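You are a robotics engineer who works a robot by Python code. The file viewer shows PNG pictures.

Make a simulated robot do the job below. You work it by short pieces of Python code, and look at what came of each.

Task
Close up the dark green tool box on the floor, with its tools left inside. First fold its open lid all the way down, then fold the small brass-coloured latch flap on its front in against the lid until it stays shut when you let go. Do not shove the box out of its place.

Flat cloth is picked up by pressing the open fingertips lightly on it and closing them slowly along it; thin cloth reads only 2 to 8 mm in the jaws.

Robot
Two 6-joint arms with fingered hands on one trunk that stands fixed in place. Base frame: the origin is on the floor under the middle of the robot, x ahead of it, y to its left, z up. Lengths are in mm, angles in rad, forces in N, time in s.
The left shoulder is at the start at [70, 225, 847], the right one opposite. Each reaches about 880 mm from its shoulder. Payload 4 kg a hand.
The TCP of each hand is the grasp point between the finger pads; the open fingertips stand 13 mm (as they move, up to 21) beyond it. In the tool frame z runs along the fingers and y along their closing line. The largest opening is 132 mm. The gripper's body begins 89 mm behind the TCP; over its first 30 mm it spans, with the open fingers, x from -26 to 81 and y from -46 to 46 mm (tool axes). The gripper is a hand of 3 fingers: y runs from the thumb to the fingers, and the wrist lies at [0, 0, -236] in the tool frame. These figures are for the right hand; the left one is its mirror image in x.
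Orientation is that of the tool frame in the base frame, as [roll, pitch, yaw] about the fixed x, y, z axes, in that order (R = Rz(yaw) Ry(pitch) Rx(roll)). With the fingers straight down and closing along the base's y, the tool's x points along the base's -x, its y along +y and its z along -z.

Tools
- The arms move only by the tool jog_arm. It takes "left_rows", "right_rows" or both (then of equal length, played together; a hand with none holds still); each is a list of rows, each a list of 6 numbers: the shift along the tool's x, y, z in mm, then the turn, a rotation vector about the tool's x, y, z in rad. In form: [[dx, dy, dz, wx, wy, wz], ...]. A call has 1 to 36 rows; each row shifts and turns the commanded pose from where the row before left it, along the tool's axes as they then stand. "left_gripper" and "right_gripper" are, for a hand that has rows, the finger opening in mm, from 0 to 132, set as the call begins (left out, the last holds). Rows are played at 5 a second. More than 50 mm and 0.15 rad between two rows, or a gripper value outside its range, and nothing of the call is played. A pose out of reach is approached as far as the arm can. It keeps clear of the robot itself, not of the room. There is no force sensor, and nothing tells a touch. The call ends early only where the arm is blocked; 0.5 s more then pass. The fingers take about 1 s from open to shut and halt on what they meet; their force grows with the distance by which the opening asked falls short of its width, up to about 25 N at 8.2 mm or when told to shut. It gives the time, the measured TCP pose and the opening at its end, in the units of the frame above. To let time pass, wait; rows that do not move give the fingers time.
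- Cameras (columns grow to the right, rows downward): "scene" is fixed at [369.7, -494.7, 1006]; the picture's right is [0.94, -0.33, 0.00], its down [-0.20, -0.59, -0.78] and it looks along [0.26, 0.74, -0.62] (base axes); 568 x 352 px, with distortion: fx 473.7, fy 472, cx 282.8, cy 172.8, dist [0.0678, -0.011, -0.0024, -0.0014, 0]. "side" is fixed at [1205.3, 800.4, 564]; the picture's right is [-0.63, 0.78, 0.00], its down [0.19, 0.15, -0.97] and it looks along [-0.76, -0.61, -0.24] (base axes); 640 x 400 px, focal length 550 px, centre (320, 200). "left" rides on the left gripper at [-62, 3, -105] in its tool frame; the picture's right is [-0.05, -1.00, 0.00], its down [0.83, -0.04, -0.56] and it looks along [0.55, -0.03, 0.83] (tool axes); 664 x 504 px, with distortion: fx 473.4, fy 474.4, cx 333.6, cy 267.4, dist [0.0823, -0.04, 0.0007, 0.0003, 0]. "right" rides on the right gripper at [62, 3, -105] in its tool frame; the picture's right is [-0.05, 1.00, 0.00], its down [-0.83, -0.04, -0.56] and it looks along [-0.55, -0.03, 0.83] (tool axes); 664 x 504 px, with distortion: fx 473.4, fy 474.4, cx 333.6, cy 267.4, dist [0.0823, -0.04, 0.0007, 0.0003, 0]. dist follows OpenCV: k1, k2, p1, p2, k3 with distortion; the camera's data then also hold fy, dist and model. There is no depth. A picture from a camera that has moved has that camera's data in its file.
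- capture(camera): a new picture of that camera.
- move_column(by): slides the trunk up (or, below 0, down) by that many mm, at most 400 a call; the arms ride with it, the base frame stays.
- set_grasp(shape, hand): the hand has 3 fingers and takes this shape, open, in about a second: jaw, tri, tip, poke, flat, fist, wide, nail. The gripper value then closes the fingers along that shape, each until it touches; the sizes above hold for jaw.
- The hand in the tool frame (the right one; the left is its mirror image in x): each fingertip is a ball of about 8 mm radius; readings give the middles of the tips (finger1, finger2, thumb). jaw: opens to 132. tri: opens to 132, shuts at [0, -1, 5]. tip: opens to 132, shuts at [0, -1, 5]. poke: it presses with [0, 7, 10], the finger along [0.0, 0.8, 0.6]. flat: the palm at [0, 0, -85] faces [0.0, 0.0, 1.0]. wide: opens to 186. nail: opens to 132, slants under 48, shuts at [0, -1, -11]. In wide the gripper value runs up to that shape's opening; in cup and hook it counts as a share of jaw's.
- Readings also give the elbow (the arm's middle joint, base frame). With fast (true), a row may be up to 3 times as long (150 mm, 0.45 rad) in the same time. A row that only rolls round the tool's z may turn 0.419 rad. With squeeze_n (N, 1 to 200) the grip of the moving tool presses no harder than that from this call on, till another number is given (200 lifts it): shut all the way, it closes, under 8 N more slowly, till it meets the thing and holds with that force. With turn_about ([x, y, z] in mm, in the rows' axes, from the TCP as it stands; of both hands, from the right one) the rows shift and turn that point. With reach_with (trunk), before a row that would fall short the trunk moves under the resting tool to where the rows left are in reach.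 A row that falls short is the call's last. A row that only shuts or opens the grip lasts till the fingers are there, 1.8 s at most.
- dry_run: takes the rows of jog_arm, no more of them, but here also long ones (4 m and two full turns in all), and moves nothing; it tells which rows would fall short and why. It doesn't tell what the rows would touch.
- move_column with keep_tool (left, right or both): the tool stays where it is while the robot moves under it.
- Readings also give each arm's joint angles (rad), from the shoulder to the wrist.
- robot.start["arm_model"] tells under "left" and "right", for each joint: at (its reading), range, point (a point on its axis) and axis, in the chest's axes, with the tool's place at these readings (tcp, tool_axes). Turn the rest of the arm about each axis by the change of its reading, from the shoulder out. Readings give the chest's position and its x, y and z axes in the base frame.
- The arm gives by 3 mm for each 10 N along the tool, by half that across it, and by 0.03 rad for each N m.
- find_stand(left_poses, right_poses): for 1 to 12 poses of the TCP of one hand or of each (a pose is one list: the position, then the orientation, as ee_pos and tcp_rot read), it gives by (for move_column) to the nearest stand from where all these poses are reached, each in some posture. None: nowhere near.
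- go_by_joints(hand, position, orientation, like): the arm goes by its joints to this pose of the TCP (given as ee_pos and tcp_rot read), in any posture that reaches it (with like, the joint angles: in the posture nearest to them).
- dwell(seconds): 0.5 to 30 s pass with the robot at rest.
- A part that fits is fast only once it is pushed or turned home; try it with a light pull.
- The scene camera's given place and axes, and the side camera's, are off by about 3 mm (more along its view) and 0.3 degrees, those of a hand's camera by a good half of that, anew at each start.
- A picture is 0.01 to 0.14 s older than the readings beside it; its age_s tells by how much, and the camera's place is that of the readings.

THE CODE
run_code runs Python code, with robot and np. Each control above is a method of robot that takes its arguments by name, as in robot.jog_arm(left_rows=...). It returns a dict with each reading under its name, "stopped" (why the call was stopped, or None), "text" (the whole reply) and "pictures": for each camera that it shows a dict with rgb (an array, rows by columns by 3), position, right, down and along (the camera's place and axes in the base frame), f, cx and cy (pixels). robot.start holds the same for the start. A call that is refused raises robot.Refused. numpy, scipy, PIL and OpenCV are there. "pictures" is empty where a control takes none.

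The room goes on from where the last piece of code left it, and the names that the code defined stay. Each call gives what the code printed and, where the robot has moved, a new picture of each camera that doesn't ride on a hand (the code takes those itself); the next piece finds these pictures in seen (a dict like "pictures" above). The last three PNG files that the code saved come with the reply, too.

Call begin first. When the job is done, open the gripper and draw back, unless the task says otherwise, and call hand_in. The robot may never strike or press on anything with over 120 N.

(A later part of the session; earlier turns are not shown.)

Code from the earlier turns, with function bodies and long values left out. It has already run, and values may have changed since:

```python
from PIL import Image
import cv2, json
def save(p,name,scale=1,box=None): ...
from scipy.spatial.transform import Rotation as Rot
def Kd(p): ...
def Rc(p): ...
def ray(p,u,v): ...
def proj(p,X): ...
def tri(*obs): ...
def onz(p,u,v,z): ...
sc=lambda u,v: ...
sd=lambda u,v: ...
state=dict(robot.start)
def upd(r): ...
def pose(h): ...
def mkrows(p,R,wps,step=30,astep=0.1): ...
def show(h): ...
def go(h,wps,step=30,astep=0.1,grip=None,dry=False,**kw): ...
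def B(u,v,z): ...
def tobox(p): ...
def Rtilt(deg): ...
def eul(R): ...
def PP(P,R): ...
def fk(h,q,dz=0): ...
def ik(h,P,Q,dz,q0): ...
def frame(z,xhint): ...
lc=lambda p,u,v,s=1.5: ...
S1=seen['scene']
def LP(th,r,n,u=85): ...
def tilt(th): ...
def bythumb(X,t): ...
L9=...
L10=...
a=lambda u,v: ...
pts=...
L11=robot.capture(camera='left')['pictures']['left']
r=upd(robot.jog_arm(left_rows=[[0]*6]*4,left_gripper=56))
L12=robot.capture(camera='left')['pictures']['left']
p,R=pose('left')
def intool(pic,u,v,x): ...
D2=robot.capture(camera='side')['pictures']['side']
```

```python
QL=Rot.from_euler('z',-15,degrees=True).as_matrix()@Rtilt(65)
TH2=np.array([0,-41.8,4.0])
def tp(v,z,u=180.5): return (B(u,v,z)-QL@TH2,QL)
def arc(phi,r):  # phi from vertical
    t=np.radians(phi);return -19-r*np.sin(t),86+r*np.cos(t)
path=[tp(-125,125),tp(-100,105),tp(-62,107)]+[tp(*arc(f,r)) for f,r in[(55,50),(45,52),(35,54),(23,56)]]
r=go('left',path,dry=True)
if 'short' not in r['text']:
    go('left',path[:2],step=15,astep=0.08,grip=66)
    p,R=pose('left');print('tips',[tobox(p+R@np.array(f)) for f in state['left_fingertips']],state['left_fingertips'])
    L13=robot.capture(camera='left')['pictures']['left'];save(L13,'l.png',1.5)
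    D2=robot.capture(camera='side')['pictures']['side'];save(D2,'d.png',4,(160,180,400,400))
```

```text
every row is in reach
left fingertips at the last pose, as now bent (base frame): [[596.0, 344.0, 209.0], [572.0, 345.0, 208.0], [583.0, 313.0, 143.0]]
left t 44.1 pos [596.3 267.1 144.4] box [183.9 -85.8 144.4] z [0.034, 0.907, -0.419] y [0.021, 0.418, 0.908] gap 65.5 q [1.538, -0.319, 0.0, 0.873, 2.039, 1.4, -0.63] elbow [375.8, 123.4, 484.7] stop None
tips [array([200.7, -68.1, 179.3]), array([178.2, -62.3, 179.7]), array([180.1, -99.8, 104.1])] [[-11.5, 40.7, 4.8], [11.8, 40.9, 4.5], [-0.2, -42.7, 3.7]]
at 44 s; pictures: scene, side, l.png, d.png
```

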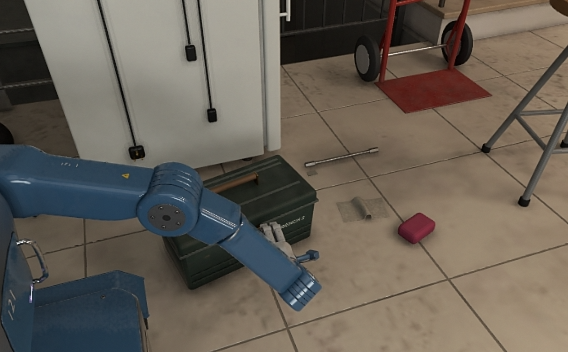

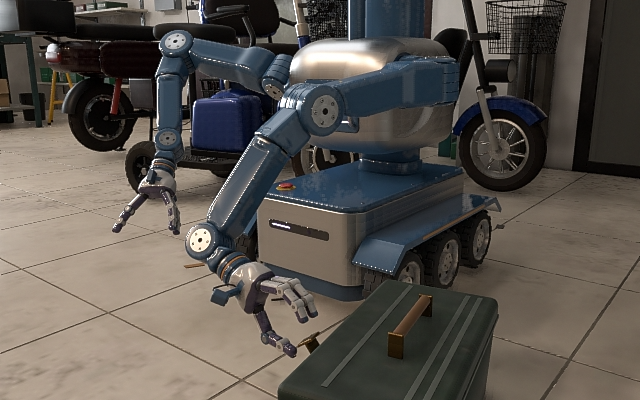

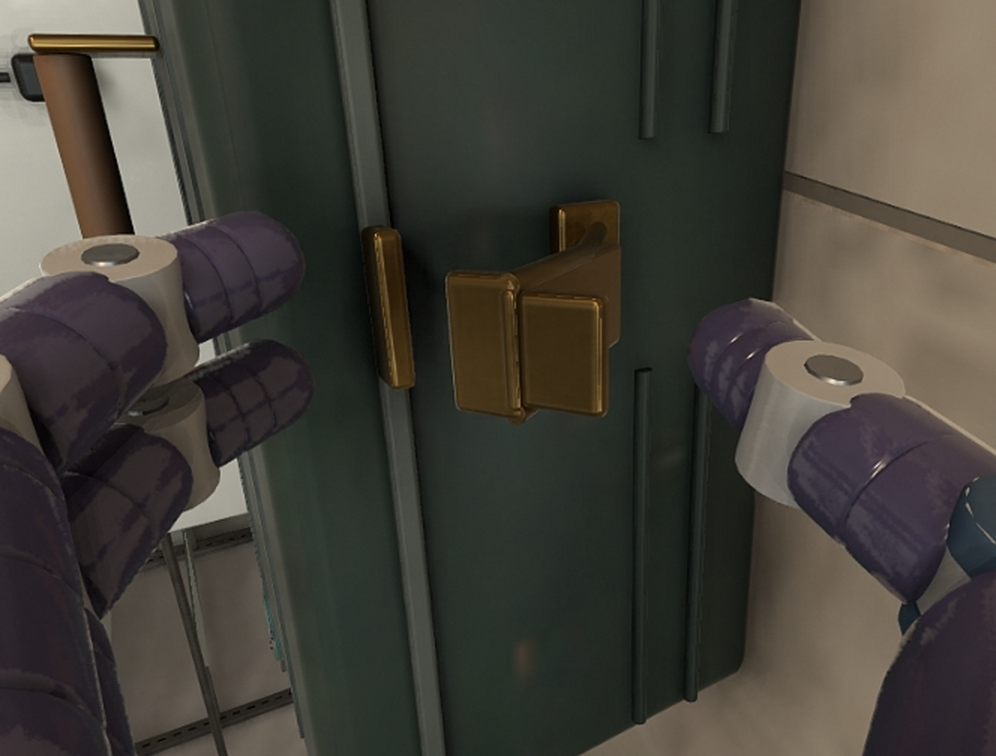

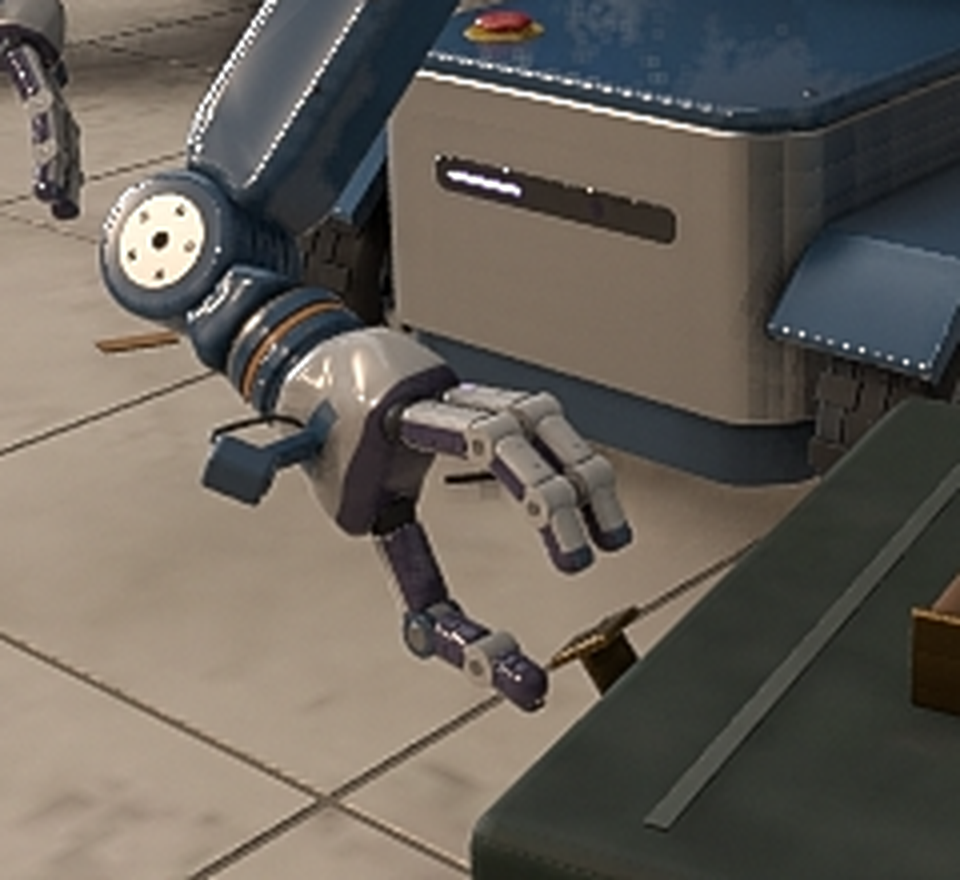

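```python
def look(n='l.png'):
    p,R=pose('left');print('tips',[tobox(p+R@np.array(f)) for f in state['left_fingertips']],state['left_fingertips'])
    L=robot.capture(camera='left')['pictures']['left']
    im=np.ascontiguousarray(L['rgb']).astype(np.uint8).copy()
    im=cv2.resize(im,None,fx=1.5,fy=1.5,interpolation=cv2.INTER_CUBIC)
    for k in ('catch_far','catch_near','plate_top','plate_bot','lidcorner'):
        u,v=proj(L,tri(*pts[k])[0])[0];cv2.circle(im,(int(round((u+.5)*1.5-.5)),int(round((v+.5)*1.5-.5))),3,(255,0,0),-1)
    Image.fromarray(im).save(n);return L
go('left',[tp(-62,107)],step=8)
L14=look('l0.png')
go('left',[tp(*arc(f,r)) for f,r in[(59,49),(55,50),(50,51),(45,52),(42,52.5)]],step=6)
L15=look()
```

```text
left t 45.5 pos [588.8 303.5 146.4] box [184.6 -48.6 146.4] z [0.039, 0.905, -0.423] y [0.012, 0.423, 0.906] gap 65.5 q [1.602, -0.267, 0.0, 1.021, 1.993, 1.316, -0.562] elbow [379.5, 141.0, 504.6] stop None
tips [array([201.1, -30.7, 181.3]), array([178.6, -24.8, 181.5]), array([181.2, -62.9, 106.2])] [[-11.5, 40.7, 4.8], [11.8, 40.9, 4.5], [-0.2, -42.7, 3.7]]
left t 47.0 pos [586.  312.3 165.8] box [183.8 -39.4 165.8] z [0.039, 0.905, -0.423] y [0.012, 0.423, 0.906] gap 66.5 q [1.679, -0.264, 0.0, 1.115, 1.997, 1.288, -0.55] elbow [380.0, 140.6, 534.8] stop None
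tips [array([200.4, -21.5, 200.7]), array([177.8, -15.6, 200.9]), array([180.3, -52.9, 124.6])] [[-11.5, 40.7, 4.8], [11.8, 40.9, 4.5], [0.1, -43.2, 4.8]]
at 47 s; pictures: scene, side, l0.png, l.png
```

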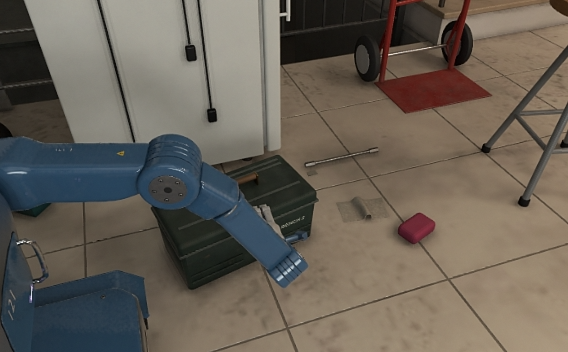

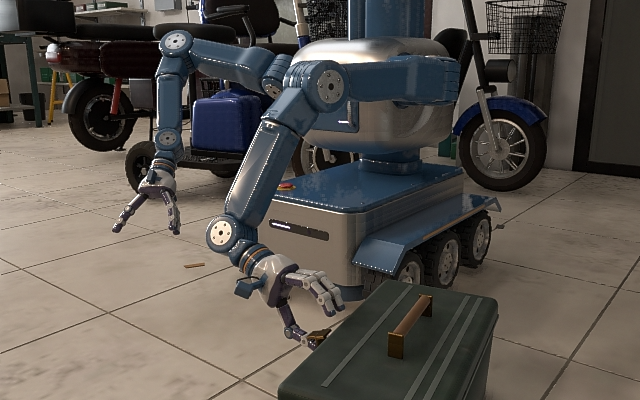

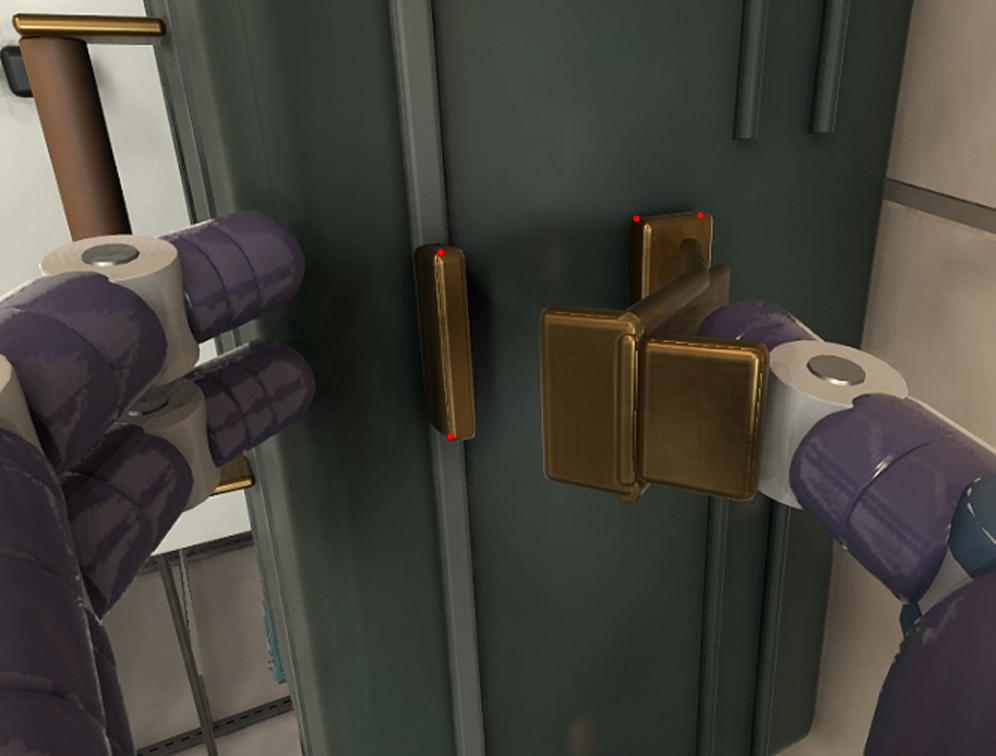

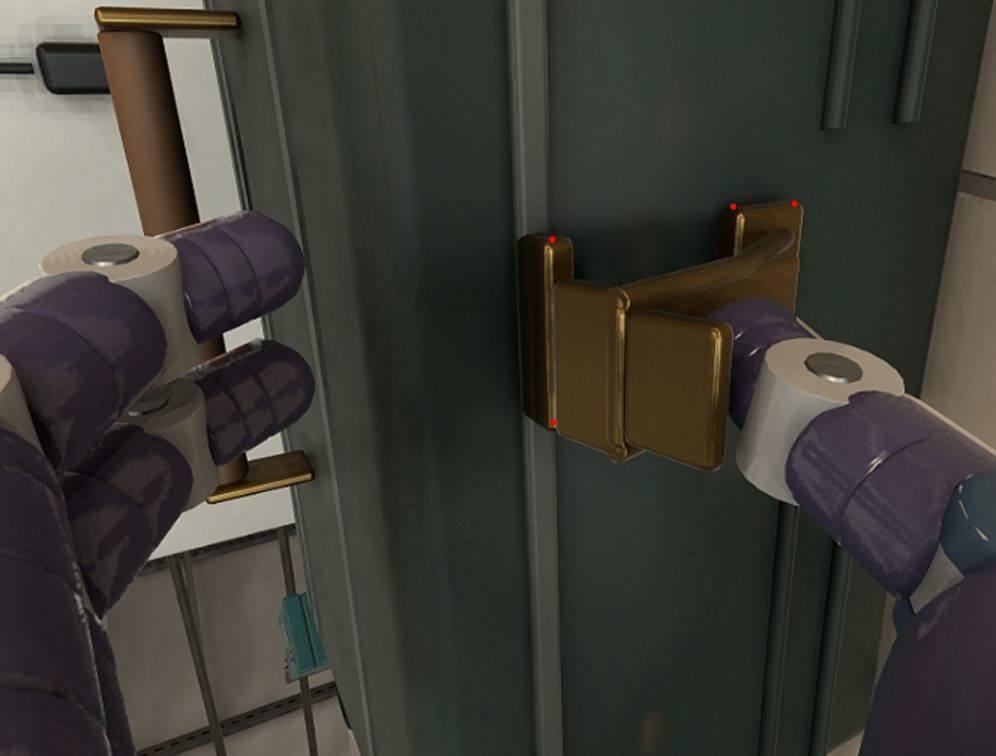

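```python
go('left',[tp(*arc(f,r)) for f,r in[(38,53.5),(35,54),(32,54.5)]],step=5)
L16=look('l0.png')
go('left',[tp(*arc(f,r)) for f,r in[(29,55),(26.5,55.5),(24,56)]],step=5)
L17=look()
```

```text
left t 48.0 pos [585.7 316.2 171.3] box [184.4 -35.5 171.3] z [0.033, 0.906, -0.422] y [0.02, 0.421, 0.907] gap 65.3 q [1.696, -0.257, 0.0, 1.138, 1.995, 1.285, -0.557] elbow [383.6, 143.1, 538.5] stop None
tips [array([201.2, -17.8, 206.1]), array([178.7, -11.9, 206.5]), array([180.9, -48.9, 132.5])] [[-11.5, 40.7, 4.8], [11.8, 40.9, 4.5], [-0.2, -41.0, 3.8]]
left t 49.1 pos [583.2 324.1 177.2] box [183.7 -27.3 177.2] z [0.032, 0.907, -0.421] y [0.019, 0.42, 0.907] gap 65.7 q [1.721, -0.248, 0.0, 1.173, 1.988, 1.272, -0.55] elbow [381.7, 145.7, 545.5] stop None
tips [array([200.5,  -9.5, 212.1]), array([178. ,  -3.7, 212.5]), array([179.9, -40.6, 137.4])] [[-11.5, 40.7, 4.8], [11.8, 40.9, 4.5], [0.1, -41.9, 4.2]]
at 49 s; pictures: scene, side, l0.png, l.png
```

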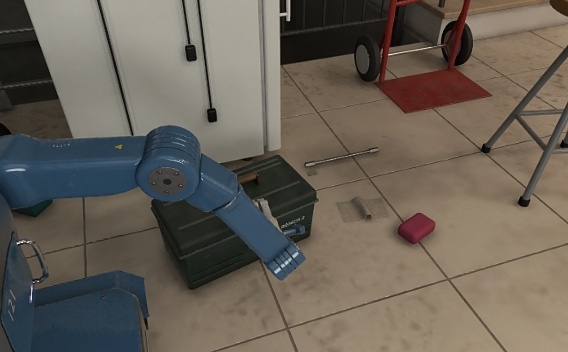

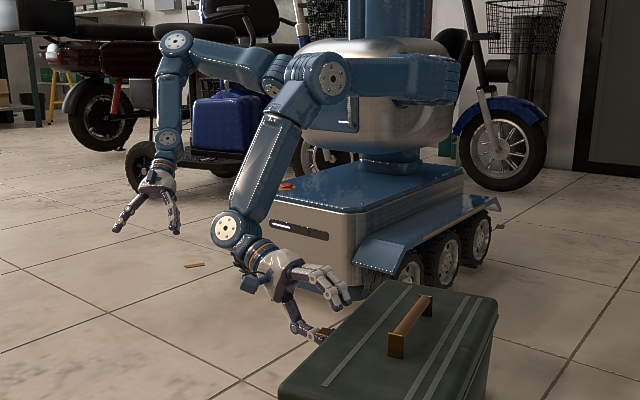

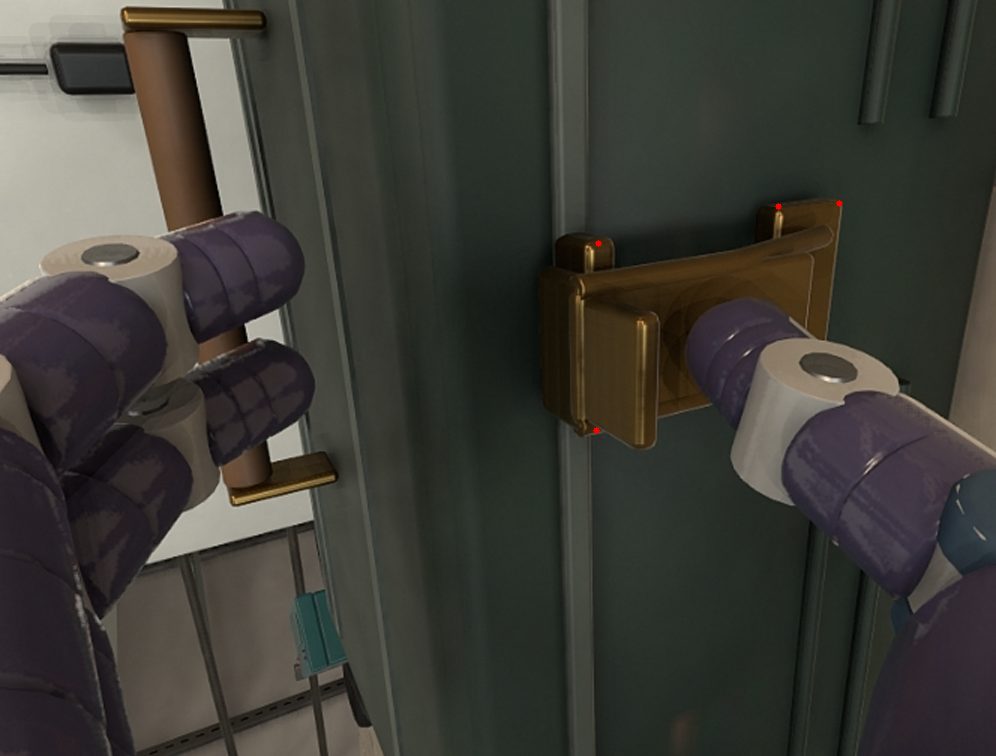

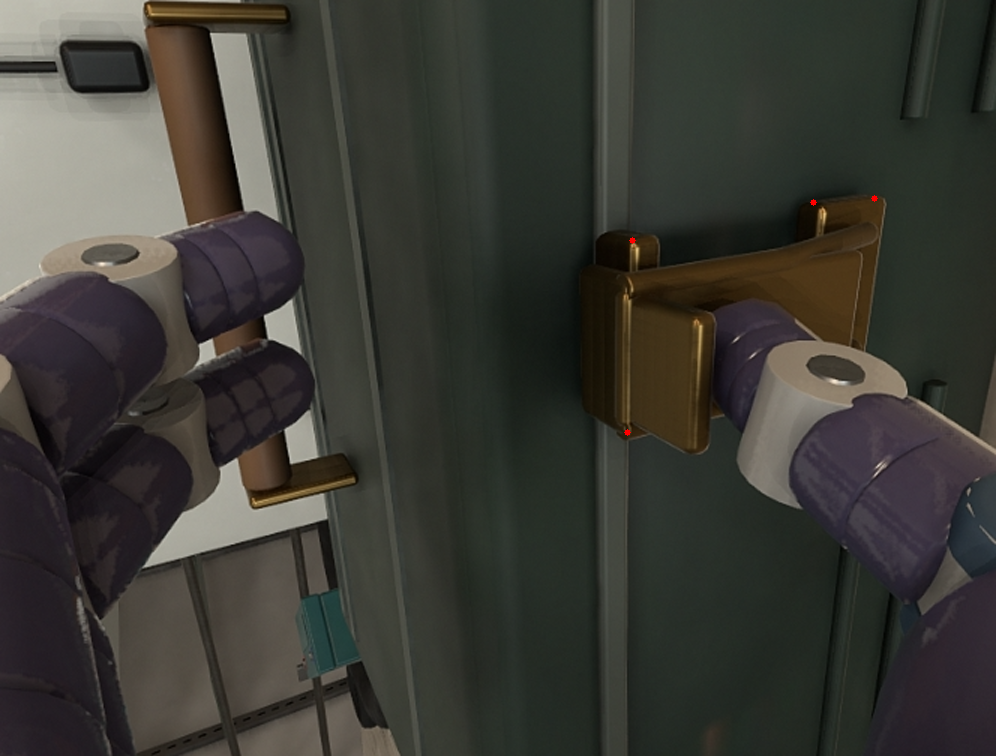

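```python
go('left',[tp(-50,133),tp(-95,130)],step=10)
upd(robot.dwell(seconds=3))
L18=look('l0.png')
go('left',[(B(188,-75,215),Rtilt(40))],step=20,grip=90)
L19=look()
```

```text
left t 50.9 pos [595.2 270.6 168.7] box [183.6 -82.1 168.7] z [0.029, 0.906, -0.422] y [0.01, 0.422, 0.906] gap 65.7 q [1.63, -0.326, 0.0, 0.974, 2.07, 1.377, -0.618] elbow [376.0, 120.2, 514.3] stop None
tips [array([200.1, -63.7, 203.8]), array([177.5, -58.1, 204. ]), array([180.2, -95.2, 129.1])] [[-11.5, 40.7, 4.8], [11.8, 40.9, 4.5], [0.1, -41.9, 4.2]]
left t 55.7 pos [597.2 278.6 215.8] box [187.3 -74.8 215.8] z [-0.141, 0.624, -0.768] y [-0.169, 0.75, 0.64] gap 88.5 q [1.93, -0.194, 0.0, 1.127, 2.515, 1.162, -0.805] elbow [376.7, 162.3, 611.0] stop None
tips [array([199.3, -31. , 246. ]), array([175.6, -31.5, 246.1]), array([ 187.5, -113.1,  178.1])] [[-11.9, 53.0, 4.8], [11.8, 52.6, 4.4], [-0.3, -53.6, 4.4]]
at 56 s; pictures: scene, side, l0.png, l.png
```

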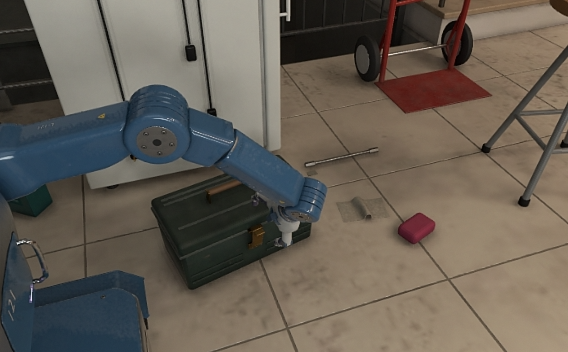

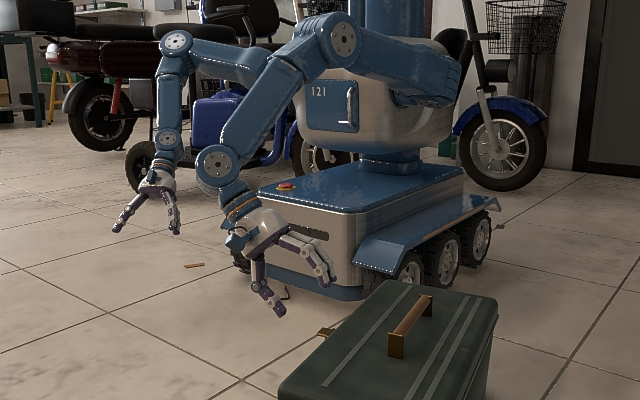

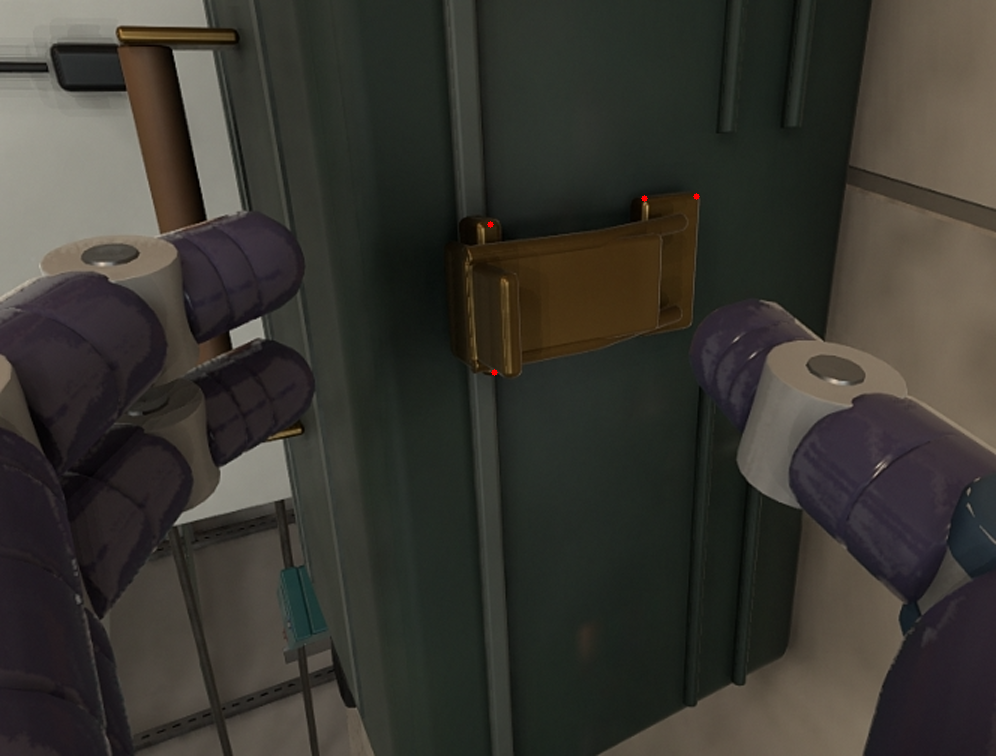

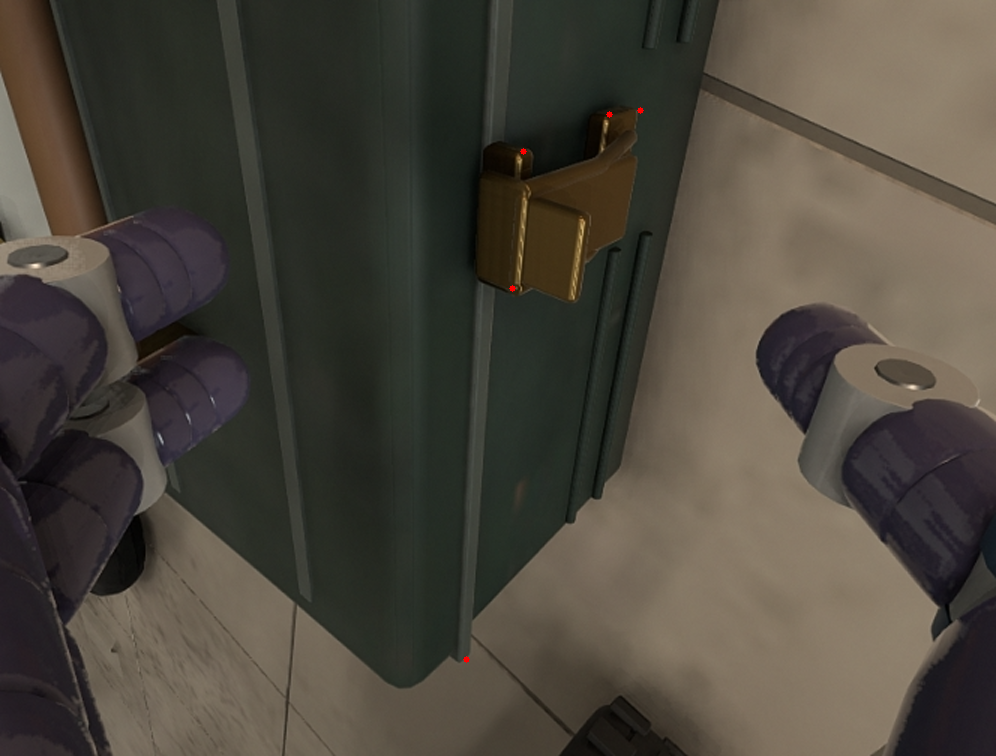

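```python
for k,o in dict(tab_far=[lc(L19,588,214),lc(L18,510,272)],top_far=[lc(L19,527,187),lc(L18,470,250)],hook_far=[lc(L19,481,174),lc(L18,449,243)]).items():
    X,e=tri(*o);print(k,tobox(X),e)
r=upd(robot.move_column(by=220));show('left');show('right')
wps=[(np.array([470,330,480.]),Rtilt(25))]
r=go('left',wps,dry=True)
if 'short' not in r['text']: go('left',wps,grip=132)
else: upd(robot.jog_arm(left_rows=[[0]*6]*3,left_gripper=132))
upd(robot.dwell(seconds=2))
S2=robot.capture(camera='scene')['pictures']['scene']
im=np.hstack([np.asarray(S1['rgb'])[80:310,120:340],np.asarray(S2['rgb'])[80:310,120:340]])
Image.fromarray(im.astype(np.uint8)).resize((1320,690),Image.LANCZOS).save('cmp.png')
```

```text
tab_far [191.8 -49.  152.8] [0.4, 0.4]
top_far [194.6 -31.4 154.5] [0.5, 0.5]
hook_far [194.2 -15.6 153.7] [0.7, 0.7]
left t 58.7 pos [598.1 278.  435.5] box [188.  -75.5 435.5] z [-0.142, 0.626, -0.767] y [-0.171, 0.748, 0.642] gap 88.5 q [1.939, -0.197, 0.0, 1.15, 2.515, 1.152, -0.794] elbow [376.9, 159.1, 831.4] stop None
right t 58.7 pos [ 492.5 -297.   406.9] box [ -42.3 -612.9  406.9] z [0.603, 0.354, -0.715] y [-0.447, 0.892, 0.065] gap 132.3 q [2.398, 1.197, 0.0, 2.171, -0.155, 0.229, -2.908] elbow [173.0, -524.1, 809.6] stop None
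every row is in reach
left fingertips at the last pose, as now bent (base frame): [[471.0, 383.0, 498.0], [447.0, 378.0, 498.0], [480.0, 285.0, 454.0]]
left t 60.2 pos [471.1 330.6 479. ] box [ 75.8   3.9 479. ] z [-0.086, 0.413, -0.907] y [-0.193, 0.886, 0.422] gap 131.8 q [2.428, 0.035, 0.0, 1.944, 2.389, 0.698, -0.738] elbow [302.1, 237.3, 971.5] stop None
at 62 s; pictures: scene, side, cmp.png
```

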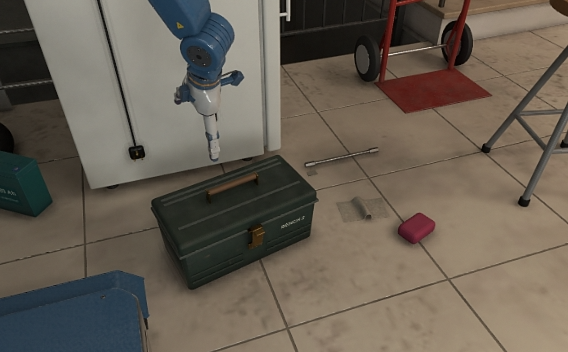

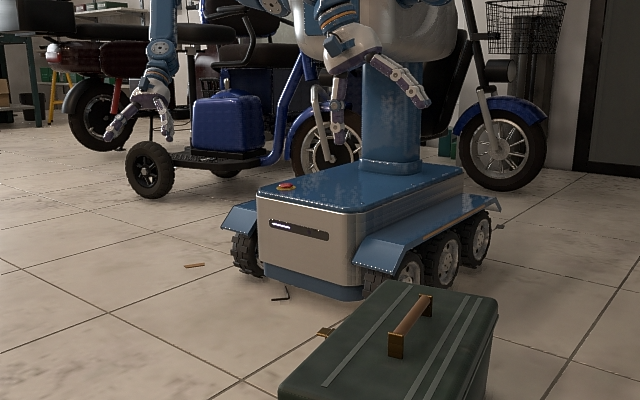

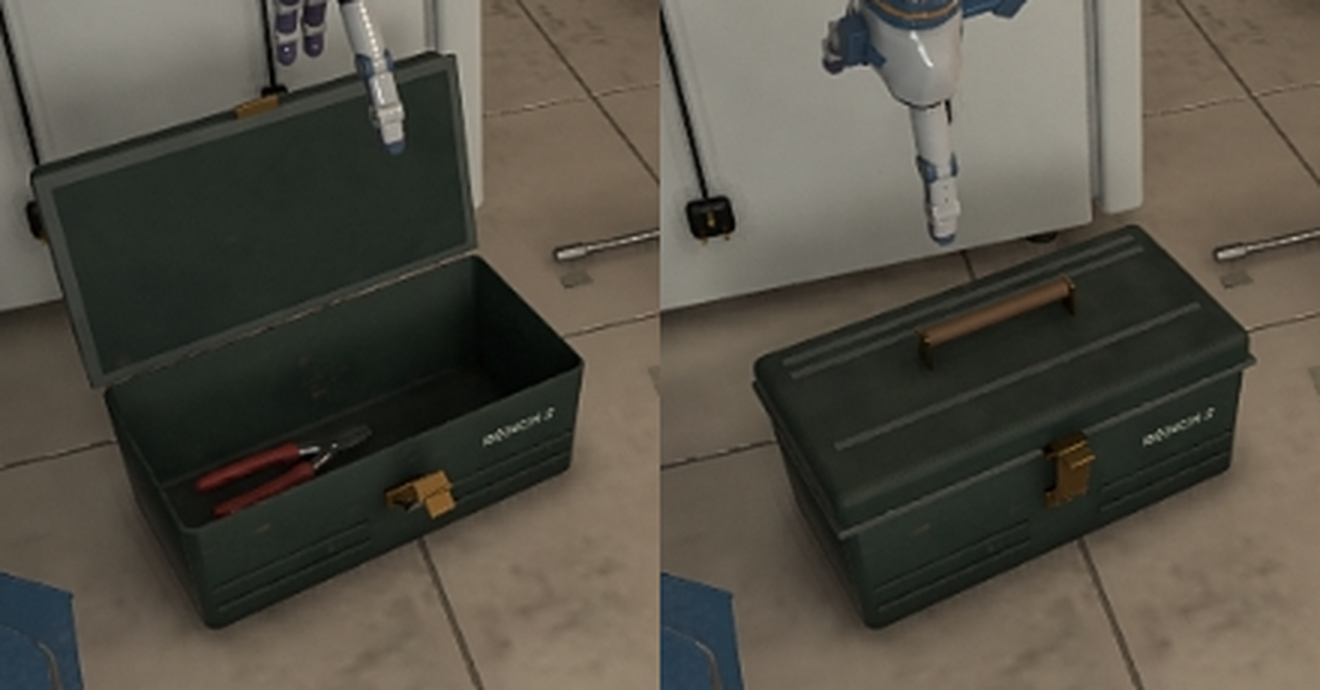

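Request:
hand_in()

```text
Handed in.
```

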